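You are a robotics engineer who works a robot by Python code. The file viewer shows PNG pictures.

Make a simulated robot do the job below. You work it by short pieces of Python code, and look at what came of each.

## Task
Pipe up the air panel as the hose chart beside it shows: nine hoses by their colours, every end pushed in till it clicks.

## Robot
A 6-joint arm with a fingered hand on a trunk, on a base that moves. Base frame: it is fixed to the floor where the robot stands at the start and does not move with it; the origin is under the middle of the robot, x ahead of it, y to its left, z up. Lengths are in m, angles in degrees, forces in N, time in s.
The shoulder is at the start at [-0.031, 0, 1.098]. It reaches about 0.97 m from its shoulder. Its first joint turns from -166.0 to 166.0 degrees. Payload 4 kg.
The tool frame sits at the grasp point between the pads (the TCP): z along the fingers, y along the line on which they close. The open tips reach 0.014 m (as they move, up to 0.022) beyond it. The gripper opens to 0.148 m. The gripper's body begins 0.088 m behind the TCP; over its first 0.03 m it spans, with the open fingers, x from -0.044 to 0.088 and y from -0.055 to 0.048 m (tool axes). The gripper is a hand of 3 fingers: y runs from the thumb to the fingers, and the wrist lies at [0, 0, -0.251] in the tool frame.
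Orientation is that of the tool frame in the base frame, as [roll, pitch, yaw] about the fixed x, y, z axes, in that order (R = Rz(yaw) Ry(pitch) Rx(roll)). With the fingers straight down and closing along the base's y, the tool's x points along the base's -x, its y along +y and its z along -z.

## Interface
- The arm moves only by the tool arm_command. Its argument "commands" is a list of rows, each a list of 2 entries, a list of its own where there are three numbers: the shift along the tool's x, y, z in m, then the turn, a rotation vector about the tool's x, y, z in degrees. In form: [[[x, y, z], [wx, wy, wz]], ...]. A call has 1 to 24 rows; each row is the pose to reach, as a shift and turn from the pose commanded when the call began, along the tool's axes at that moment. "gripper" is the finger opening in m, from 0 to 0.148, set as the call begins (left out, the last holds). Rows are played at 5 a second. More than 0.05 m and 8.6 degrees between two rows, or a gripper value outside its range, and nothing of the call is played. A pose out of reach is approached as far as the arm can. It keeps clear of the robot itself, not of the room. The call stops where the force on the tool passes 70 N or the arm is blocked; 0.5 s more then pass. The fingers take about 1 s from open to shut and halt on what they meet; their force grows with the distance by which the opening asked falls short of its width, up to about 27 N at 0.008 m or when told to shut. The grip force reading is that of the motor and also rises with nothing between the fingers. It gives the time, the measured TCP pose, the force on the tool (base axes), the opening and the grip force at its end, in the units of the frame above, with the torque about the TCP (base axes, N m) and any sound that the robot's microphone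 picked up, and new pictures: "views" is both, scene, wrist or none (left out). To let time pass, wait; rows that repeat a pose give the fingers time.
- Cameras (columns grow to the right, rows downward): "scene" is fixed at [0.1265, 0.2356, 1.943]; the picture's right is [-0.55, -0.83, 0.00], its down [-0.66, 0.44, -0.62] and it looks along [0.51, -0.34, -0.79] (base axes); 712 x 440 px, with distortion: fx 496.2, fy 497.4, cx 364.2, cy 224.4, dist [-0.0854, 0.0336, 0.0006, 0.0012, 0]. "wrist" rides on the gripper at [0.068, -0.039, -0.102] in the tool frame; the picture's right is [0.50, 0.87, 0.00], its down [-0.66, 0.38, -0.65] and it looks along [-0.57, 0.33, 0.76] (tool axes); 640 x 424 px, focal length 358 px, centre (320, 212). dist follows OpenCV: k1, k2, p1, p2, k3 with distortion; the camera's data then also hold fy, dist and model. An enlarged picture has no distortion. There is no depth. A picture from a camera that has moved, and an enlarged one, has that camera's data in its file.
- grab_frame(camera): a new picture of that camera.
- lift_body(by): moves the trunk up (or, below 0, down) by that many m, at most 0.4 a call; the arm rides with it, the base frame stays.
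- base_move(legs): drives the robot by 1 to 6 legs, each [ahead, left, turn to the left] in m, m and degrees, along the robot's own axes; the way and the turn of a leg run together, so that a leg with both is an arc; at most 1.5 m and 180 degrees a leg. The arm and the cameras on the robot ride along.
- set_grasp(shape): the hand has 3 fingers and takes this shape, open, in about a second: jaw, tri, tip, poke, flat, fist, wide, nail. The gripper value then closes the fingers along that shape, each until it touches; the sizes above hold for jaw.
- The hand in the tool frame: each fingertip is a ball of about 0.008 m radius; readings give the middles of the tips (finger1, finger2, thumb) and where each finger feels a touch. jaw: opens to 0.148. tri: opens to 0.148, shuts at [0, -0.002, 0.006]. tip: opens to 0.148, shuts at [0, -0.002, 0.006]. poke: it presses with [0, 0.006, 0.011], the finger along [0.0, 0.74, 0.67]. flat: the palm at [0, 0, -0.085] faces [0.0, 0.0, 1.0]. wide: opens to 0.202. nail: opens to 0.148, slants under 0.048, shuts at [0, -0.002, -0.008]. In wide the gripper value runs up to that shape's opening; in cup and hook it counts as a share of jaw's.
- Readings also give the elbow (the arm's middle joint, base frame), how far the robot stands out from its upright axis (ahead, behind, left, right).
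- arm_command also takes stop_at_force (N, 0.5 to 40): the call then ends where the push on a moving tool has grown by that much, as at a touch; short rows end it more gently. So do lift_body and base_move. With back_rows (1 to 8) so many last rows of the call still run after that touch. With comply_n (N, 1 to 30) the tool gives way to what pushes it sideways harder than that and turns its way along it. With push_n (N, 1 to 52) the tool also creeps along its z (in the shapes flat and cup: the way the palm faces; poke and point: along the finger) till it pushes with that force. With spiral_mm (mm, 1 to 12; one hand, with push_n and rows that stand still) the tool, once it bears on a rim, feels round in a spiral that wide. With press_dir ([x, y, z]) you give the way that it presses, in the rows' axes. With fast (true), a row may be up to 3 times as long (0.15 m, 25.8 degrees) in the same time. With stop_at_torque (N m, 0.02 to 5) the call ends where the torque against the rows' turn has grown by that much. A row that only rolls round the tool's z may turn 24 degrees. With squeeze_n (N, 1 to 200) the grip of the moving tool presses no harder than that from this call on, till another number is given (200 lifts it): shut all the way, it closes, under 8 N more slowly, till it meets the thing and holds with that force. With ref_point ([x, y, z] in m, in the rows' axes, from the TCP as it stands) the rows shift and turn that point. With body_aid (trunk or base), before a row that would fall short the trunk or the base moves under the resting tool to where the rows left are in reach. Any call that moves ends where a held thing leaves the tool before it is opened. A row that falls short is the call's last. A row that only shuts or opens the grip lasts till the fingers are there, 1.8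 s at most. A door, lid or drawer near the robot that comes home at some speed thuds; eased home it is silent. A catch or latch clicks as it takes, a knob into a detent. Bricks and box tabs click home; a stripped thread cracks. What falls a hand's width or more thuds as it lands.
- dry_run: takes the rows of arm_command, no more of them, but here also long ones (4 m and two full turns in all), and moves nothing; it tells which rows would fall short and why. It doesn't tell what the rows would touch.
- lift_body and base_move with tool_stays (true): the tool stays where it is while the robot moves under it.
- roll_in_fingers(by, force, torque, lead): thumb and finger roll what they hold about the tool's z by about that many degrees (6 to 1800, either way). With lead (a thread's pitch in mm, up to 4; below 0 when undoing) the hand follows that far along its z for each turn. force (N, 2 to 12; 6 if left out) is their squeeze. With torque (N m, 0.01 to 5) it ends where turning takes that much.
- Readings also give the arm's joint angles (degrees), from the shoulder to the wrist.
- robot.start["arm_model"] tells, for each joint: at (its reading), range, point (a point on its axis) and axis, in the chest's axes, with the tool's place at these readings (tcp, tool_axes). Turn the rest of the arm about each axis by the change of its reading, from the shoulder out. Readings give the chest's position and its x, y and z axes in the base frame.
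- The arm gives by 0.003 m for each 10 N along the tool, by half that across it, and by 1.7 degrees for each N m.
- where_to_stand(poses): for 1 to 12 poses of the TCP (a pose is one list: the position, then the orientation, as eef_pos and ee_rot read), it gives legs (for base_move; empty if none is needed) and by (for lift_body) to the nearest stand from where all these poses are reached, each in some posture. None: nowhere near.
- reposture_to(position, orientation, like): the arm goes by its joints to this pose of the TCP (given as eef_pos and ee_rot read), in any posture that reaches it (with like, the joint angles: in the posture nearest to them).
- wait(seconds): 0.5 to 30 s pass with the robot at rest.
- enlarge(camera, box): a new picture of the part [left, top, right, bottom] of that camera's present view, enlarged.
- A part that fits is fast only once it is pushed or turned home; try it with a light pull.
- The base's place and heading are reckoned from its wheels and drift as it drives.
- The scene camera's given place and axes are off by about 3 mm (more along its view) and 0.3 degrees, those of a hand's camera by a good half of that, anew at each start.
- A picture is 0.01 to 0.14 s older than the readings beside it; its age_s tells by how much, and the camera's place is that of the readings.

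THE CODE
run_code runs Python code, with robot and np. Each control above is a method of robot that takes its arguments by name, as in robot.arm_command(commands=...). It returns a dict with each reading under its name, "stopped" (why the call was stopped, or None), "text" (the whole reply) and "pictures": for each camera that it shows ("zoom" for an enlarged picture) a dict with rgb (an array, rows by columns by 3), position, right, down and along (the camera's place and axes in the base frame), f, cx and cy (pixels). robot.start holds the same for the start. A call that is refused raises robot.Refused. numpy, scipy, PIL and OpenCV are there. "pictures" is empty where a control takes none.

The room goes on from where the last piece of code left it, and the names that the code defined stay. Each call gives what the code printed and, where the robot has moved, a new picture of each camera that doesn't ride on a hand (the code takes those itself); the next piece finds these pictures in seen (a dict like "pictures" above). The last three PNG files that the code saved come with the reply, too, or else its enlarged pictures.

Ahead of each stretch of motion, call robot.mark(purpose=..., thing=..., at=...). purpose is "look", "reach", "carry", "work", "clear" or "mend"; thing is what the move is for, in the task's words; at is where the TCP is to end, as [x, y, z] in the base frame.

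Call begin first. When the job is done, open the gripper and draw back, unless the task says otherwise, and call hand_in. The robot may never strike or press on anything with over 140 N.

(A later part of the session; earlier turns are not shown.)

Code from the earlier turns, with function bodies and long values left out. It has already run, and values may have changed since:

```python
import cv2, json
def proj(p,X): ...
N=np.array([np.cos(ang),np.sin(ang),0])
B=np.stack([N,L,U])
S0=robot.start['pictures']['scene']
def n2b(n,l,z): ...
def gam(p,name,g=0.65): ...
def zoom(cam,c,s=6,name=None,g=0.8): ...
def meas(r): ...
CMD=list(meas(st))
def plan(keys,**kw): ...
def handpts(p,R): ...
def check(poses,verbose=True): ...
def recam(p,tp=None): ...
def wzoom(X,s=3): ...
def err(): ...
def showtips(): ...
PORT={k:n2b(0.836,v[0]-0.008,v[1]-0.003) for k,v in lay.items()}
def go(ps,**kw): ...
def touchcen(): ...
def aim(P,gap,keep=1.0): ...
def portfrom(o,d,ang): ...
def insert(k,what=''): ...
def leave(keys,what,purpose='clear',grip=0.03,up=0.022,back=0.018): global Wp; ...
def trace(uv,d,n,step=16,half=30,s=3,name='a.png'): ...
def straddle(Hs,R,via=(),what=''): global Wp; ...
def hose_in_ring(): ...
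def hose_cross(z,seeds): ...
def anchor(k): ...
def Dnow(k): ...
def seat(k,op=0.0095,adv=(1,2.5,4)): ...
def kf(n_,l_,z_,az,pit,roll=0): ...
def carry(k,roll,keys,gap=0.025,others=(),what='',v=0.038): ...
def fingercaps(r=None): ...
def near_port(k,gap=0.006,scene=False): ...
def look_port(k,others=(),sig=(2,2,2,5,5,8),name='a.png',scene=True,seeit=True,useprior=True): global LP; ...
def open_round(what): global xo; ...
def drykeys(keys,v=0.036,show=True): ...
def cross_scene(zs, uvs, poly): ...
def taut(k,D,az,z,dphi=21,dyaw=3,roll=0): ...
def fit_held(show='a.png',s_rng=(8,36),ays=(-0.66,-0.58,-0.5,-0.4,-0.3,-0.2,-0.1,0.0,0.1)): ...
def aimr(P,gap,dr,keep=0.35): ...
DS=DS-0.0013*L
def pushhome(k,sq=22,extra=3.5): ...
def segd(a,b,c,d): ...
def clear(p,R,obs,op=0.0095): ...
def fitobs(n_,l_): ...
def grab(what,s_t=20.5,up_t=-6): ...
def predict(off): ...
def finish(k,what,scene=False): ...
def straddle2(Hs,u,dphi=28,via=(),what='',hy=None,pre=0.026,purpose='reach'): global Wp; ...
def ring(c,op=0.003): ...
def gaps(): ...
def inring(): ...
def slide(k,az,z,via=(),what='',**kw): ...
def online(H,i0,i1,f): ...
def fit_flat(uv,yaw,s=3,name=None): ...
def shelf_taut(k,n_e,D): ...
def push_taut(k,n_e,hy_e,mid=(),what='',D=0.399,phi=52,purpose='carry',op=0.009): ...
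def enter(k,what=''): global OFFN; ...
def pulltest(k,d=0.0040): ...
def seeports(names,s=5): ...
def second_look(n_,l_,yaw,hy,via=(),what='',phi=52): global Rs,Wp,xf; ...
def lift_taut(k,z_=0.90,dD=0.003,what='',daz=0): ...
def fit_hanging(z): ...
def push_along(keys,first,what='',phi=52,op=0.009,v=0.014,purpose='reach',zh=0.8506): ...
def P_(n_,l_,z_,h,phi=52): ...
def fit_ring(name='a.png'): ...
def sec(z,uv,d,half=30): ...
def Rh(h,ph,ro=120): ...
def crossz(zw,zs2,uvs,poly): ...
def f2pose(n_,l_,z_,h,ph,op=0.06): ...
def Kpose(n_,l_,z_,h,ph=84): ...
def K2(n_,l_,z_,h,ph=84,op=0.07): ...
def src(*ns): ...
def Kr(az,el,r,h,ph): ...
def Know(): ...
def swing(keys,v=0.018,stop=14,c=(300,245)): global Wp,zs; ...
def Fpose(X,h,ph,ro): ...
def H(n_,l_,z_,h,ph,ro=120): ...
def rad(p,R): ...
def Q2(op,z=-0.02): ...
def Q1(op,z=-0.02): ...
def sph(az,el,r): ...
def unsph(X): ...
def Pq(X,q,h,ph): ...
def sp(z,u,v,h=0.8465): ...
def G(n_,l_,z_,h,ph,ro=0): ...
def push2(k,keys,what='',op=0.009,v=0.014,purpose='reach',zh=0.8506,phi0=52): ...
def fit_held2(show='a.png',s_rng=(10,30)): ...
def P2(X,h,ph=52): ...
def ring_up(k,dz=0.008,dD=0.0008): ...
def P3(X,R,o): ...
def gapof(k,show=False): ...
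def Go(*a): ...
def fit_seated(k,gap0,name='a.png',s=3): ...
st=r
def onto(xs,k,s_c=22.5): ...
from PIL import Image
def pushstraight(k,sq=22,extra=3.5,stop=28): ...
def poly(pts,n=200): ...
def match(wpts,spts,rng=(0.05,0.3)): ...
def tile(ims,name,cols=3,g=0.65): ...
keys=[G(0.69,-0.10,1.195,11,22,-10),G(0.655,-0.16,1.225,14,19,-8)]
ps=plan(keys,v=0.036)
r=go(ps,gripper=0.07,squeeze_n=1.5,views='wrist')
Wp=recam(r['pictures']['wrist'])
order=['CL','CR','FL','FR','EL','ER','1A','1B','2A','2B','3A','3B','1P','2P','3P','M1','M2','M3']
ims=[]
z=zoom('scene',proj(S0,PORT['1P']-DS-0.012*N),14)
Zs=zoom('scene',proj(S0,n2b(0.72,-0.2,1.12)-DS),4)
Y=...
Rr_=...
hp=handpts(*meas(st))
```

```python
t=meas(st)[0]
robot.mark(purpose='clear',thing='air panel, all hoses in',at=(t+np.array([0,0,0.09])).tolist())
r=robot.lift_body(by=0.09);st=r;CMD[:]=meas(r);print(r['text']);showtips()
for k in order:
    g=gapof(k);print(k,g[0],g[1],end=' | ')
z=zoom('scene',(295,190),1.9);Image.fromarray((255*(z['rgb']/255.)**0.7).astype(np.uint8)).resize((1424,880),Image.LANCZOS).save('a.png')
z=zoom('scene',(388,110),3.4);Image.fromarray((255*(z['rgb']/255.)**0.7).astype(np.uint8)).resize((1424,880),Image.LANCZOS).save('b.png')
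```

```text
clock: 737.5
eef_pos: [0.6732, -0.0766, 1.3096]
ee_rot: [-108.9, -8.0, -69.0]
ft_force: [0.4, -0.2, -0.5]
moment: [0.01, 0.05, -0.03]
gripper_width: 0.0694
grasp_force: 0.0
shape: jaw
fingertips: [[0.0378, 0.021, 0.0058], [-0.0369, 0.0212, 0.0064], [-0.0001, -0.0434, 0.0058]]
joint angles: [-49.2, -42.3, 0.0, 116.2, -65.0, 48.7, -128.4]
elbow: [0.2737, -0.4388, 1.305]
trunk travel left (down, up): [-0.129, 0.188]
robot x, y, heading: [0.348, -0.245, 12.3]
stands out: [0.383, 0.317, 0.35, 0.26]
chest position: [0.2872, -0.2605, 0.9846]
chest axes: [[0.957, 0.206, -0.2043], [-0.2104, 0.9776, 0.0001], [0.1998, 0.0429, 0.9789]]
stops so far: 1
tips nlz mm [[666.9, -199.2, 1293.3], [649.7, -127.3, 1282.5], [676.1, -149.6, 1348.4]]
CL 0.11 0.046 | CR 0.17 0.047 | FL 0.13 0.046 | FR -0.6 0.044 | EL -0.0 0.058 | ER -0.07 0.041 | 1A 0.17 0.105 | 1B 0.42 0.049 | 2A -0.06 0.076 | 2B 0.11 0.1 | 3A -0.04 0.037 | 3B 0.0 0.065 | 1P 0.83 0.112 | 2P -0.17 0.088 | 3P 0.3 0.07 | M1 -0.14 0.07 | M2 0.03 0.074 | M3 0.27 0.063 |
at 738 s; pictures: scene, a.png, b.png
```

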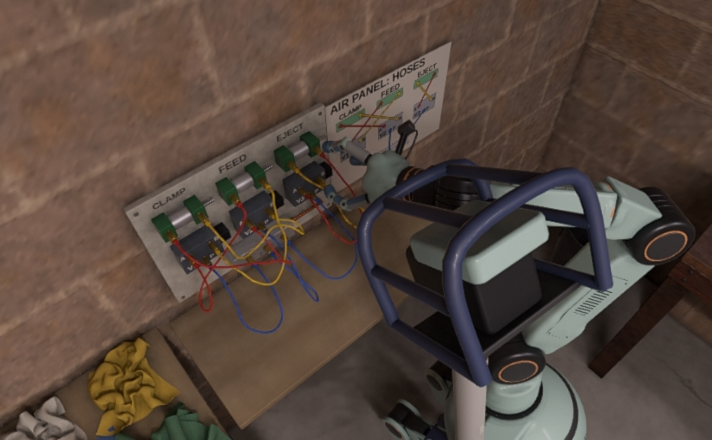

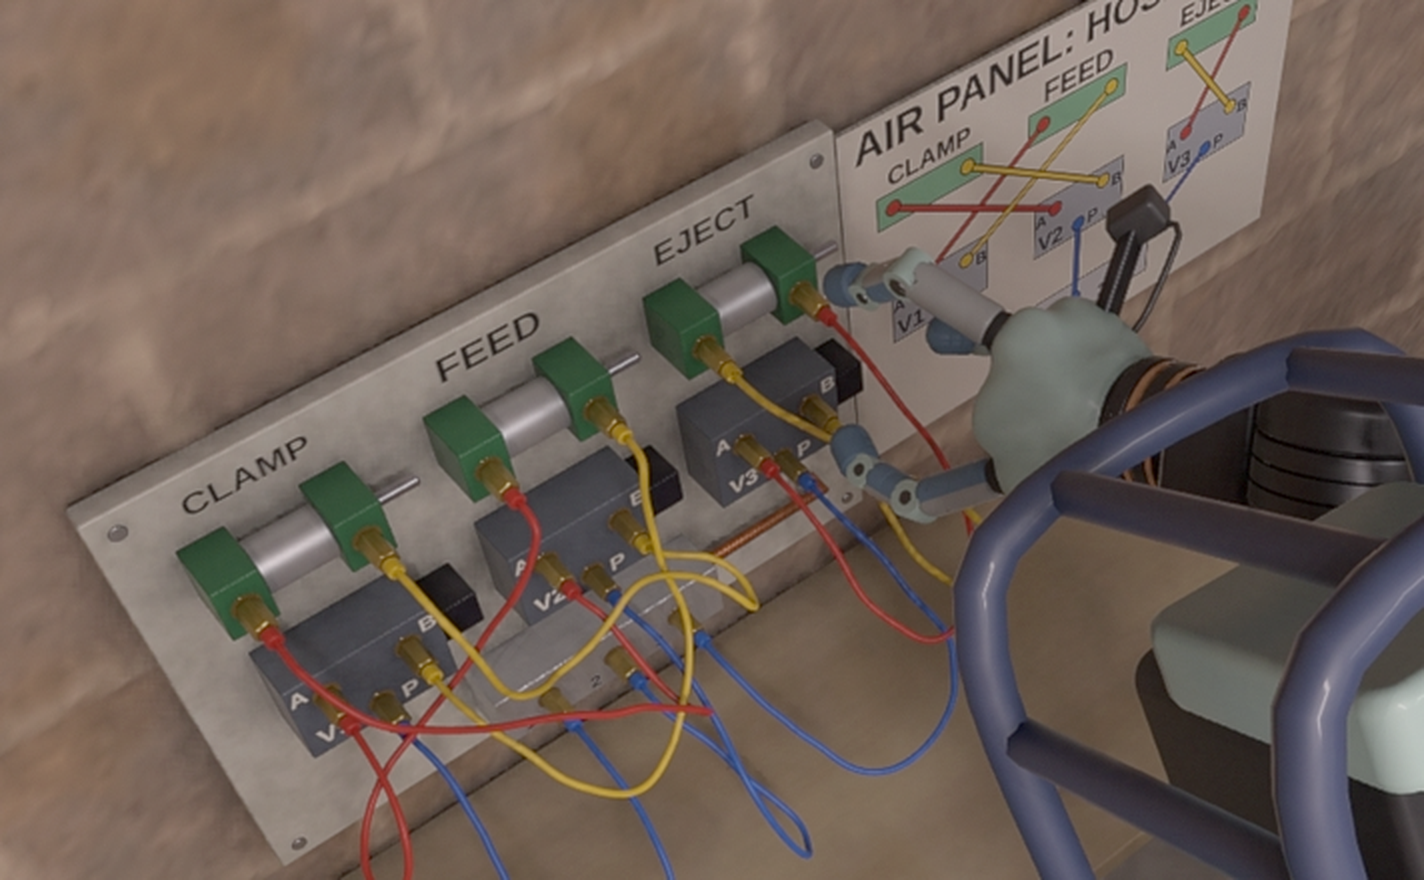

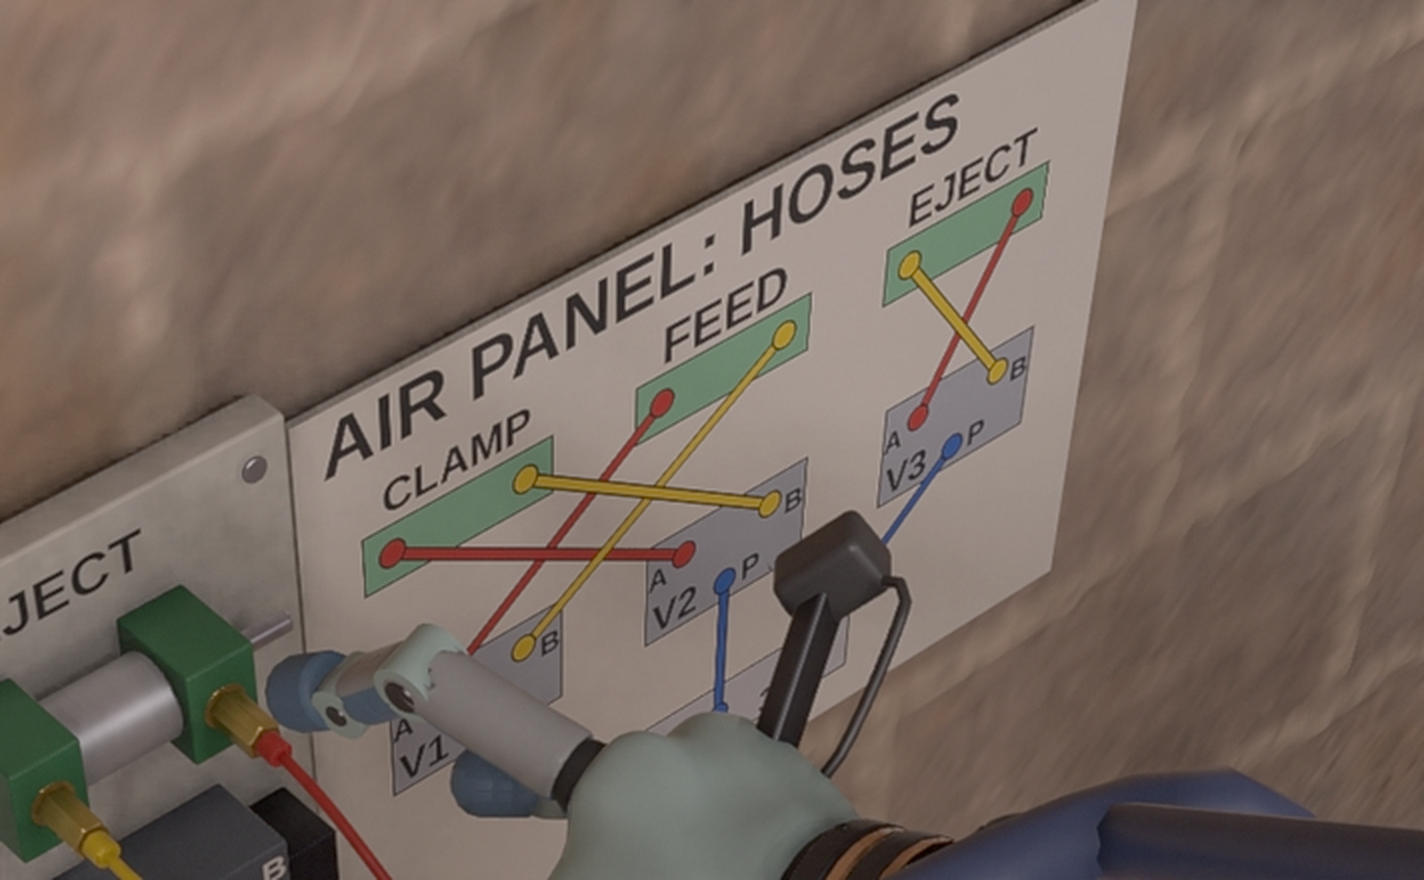

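```python
s0=robot.start['pictures']['scene']['rgb'];s1=robot.grab_frame(camera='scene')['pictures']['scene']['rgb']
Image.fromarray((255*(s0/255.)**0.7).astype(np.uint8)).resize((1780,1100),Image.LANCZOS).save('a.png')
Image.fromarray((255*(s1/255.)**0.7).astype(np.uint8)).resize((1780,1100),Image.LANCZOS).save('b.png')
w=robot.grab_frame(camera='wrist')['pictures']['wrist']['rgb'];Image.fromarray((255*(w/255.)**0.7).astype(np.uint8)).resize((1280,848),Image.LANCZOS).save('c.png')
```

```text
at 738 s; pictures: a.png, b.png, c.png
```

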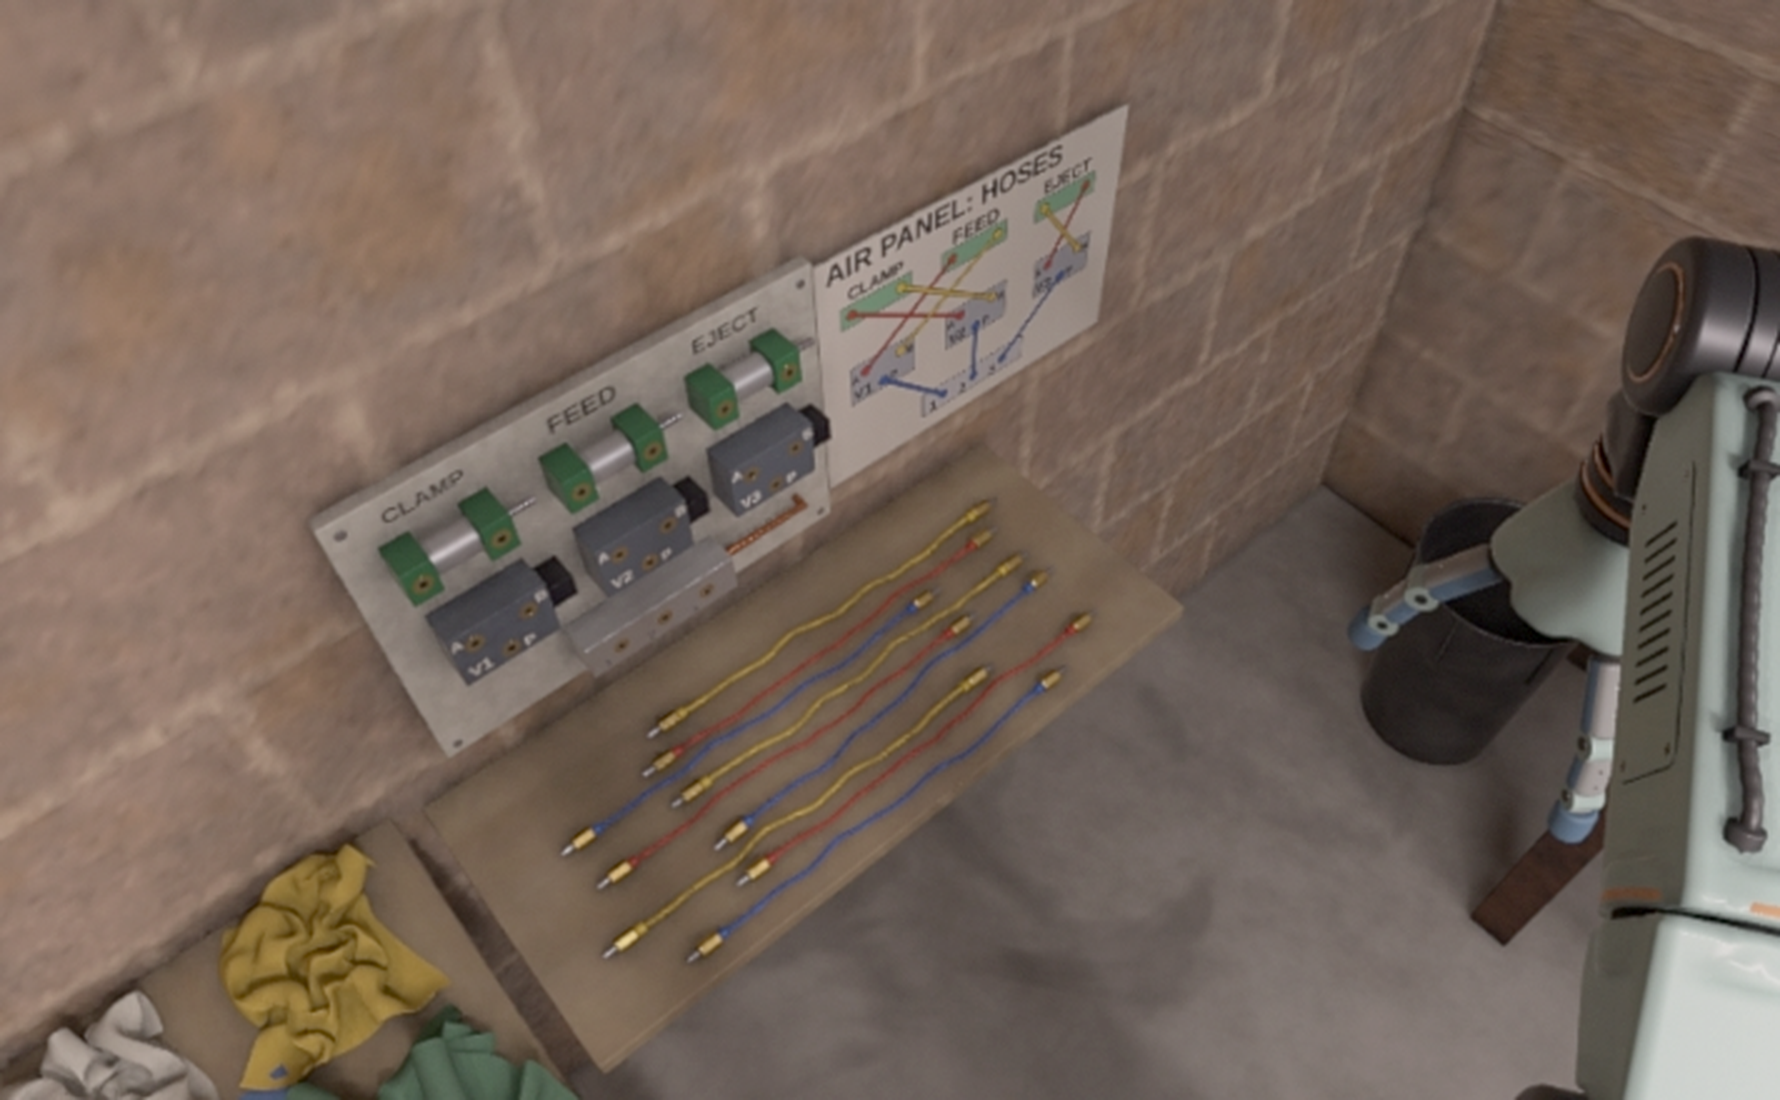

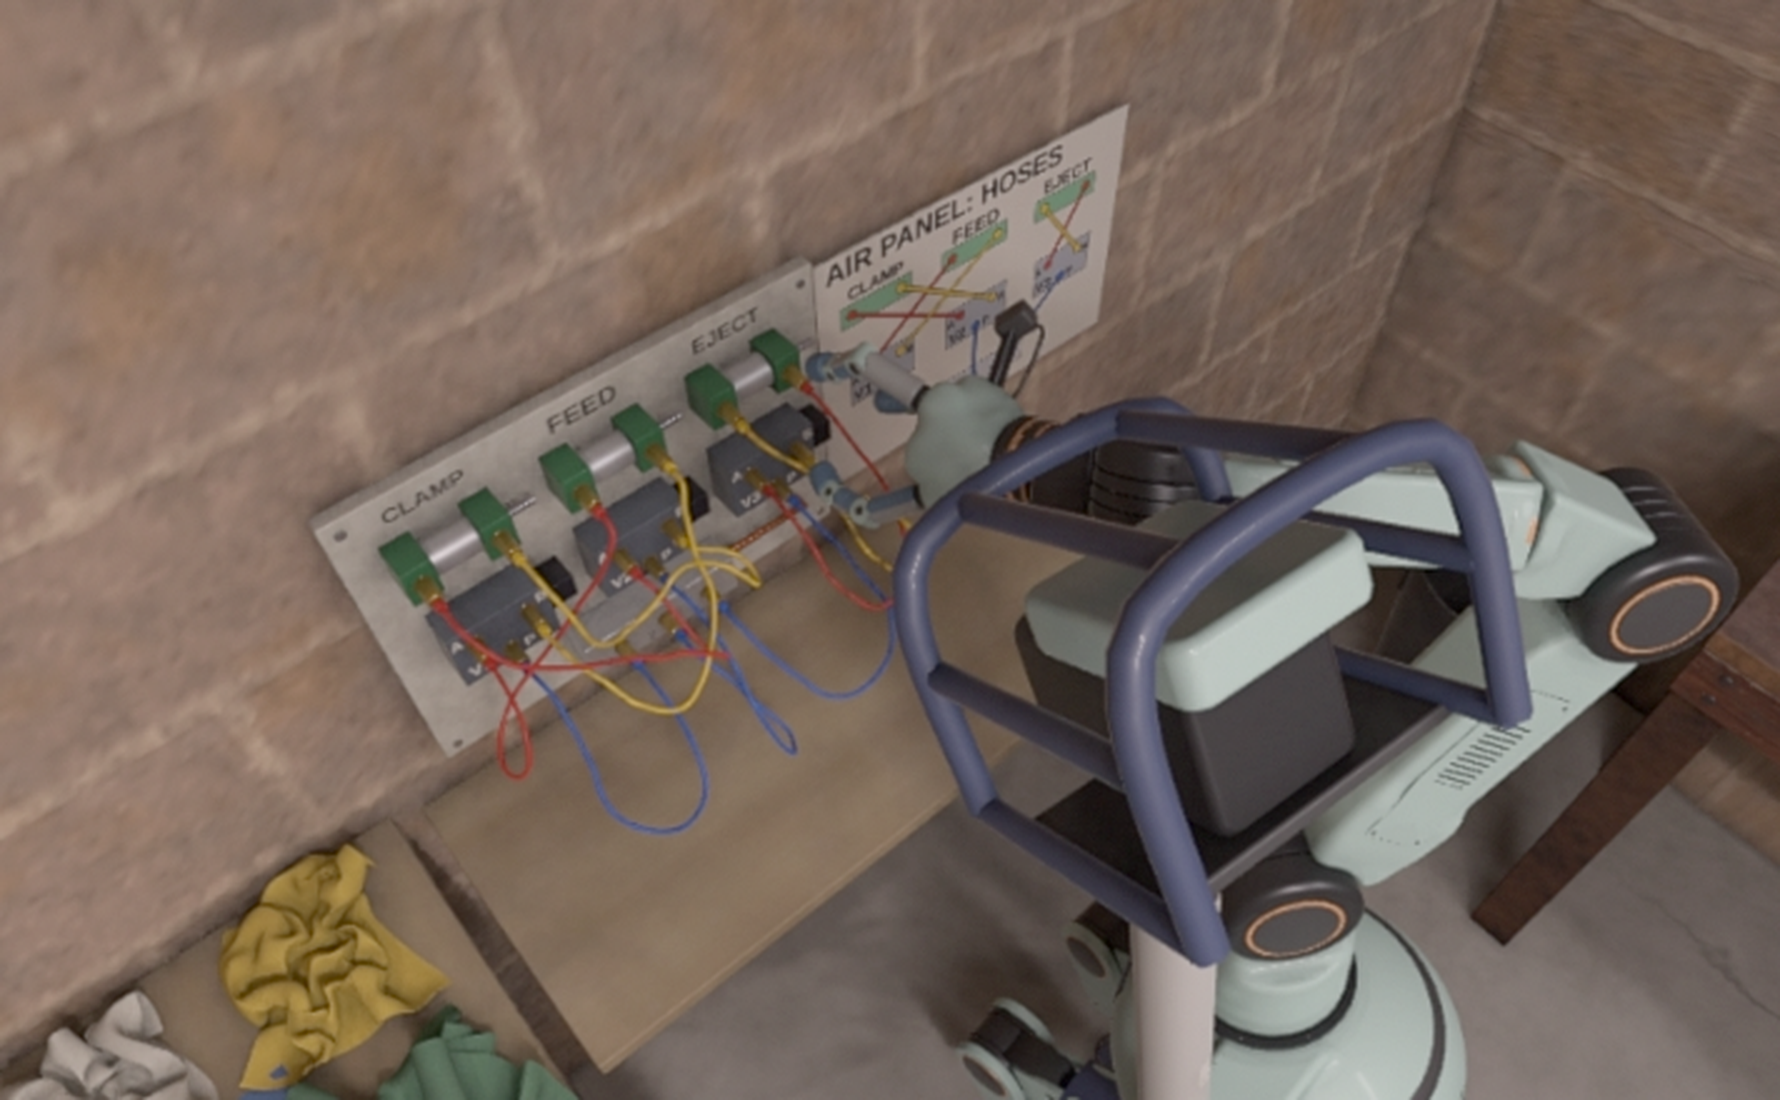

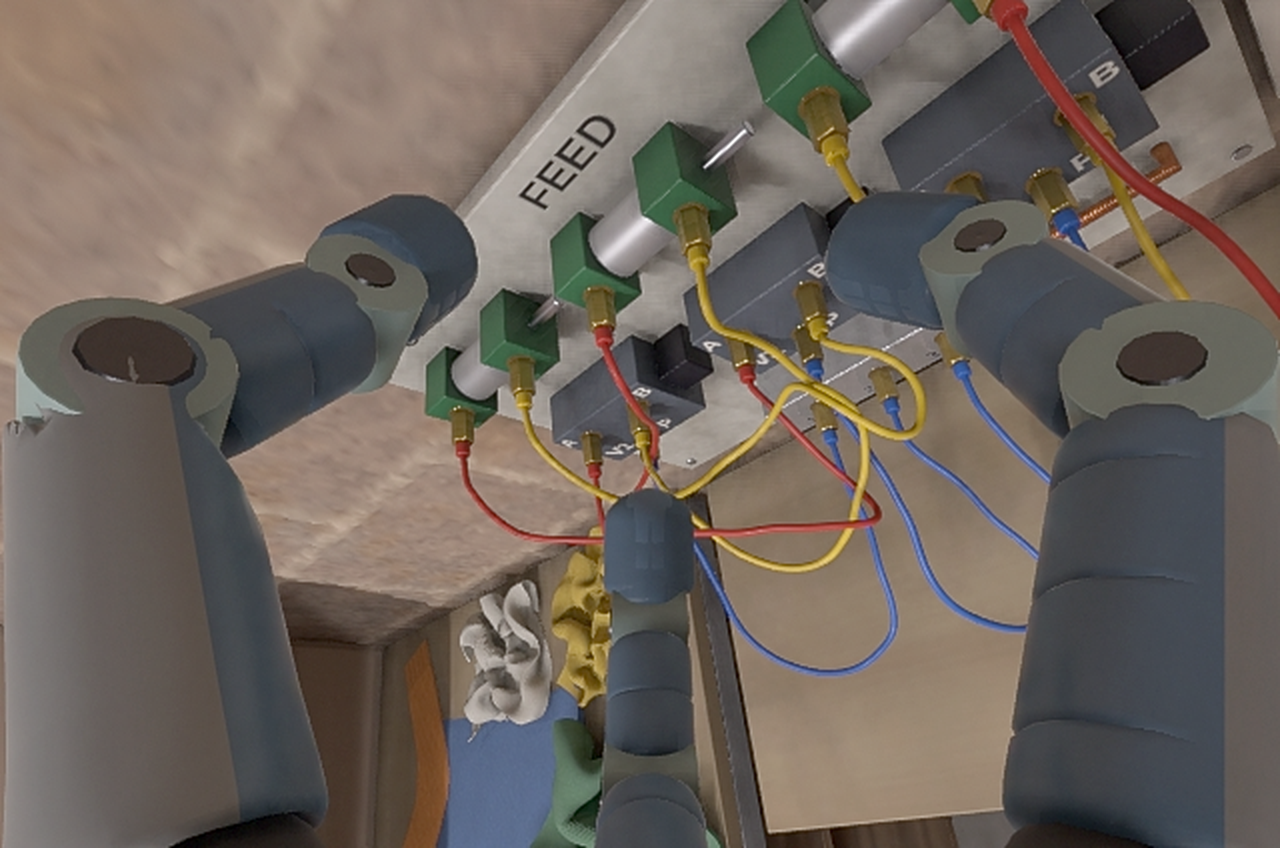

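Request:
hand_in()

```text
Handed in.
```

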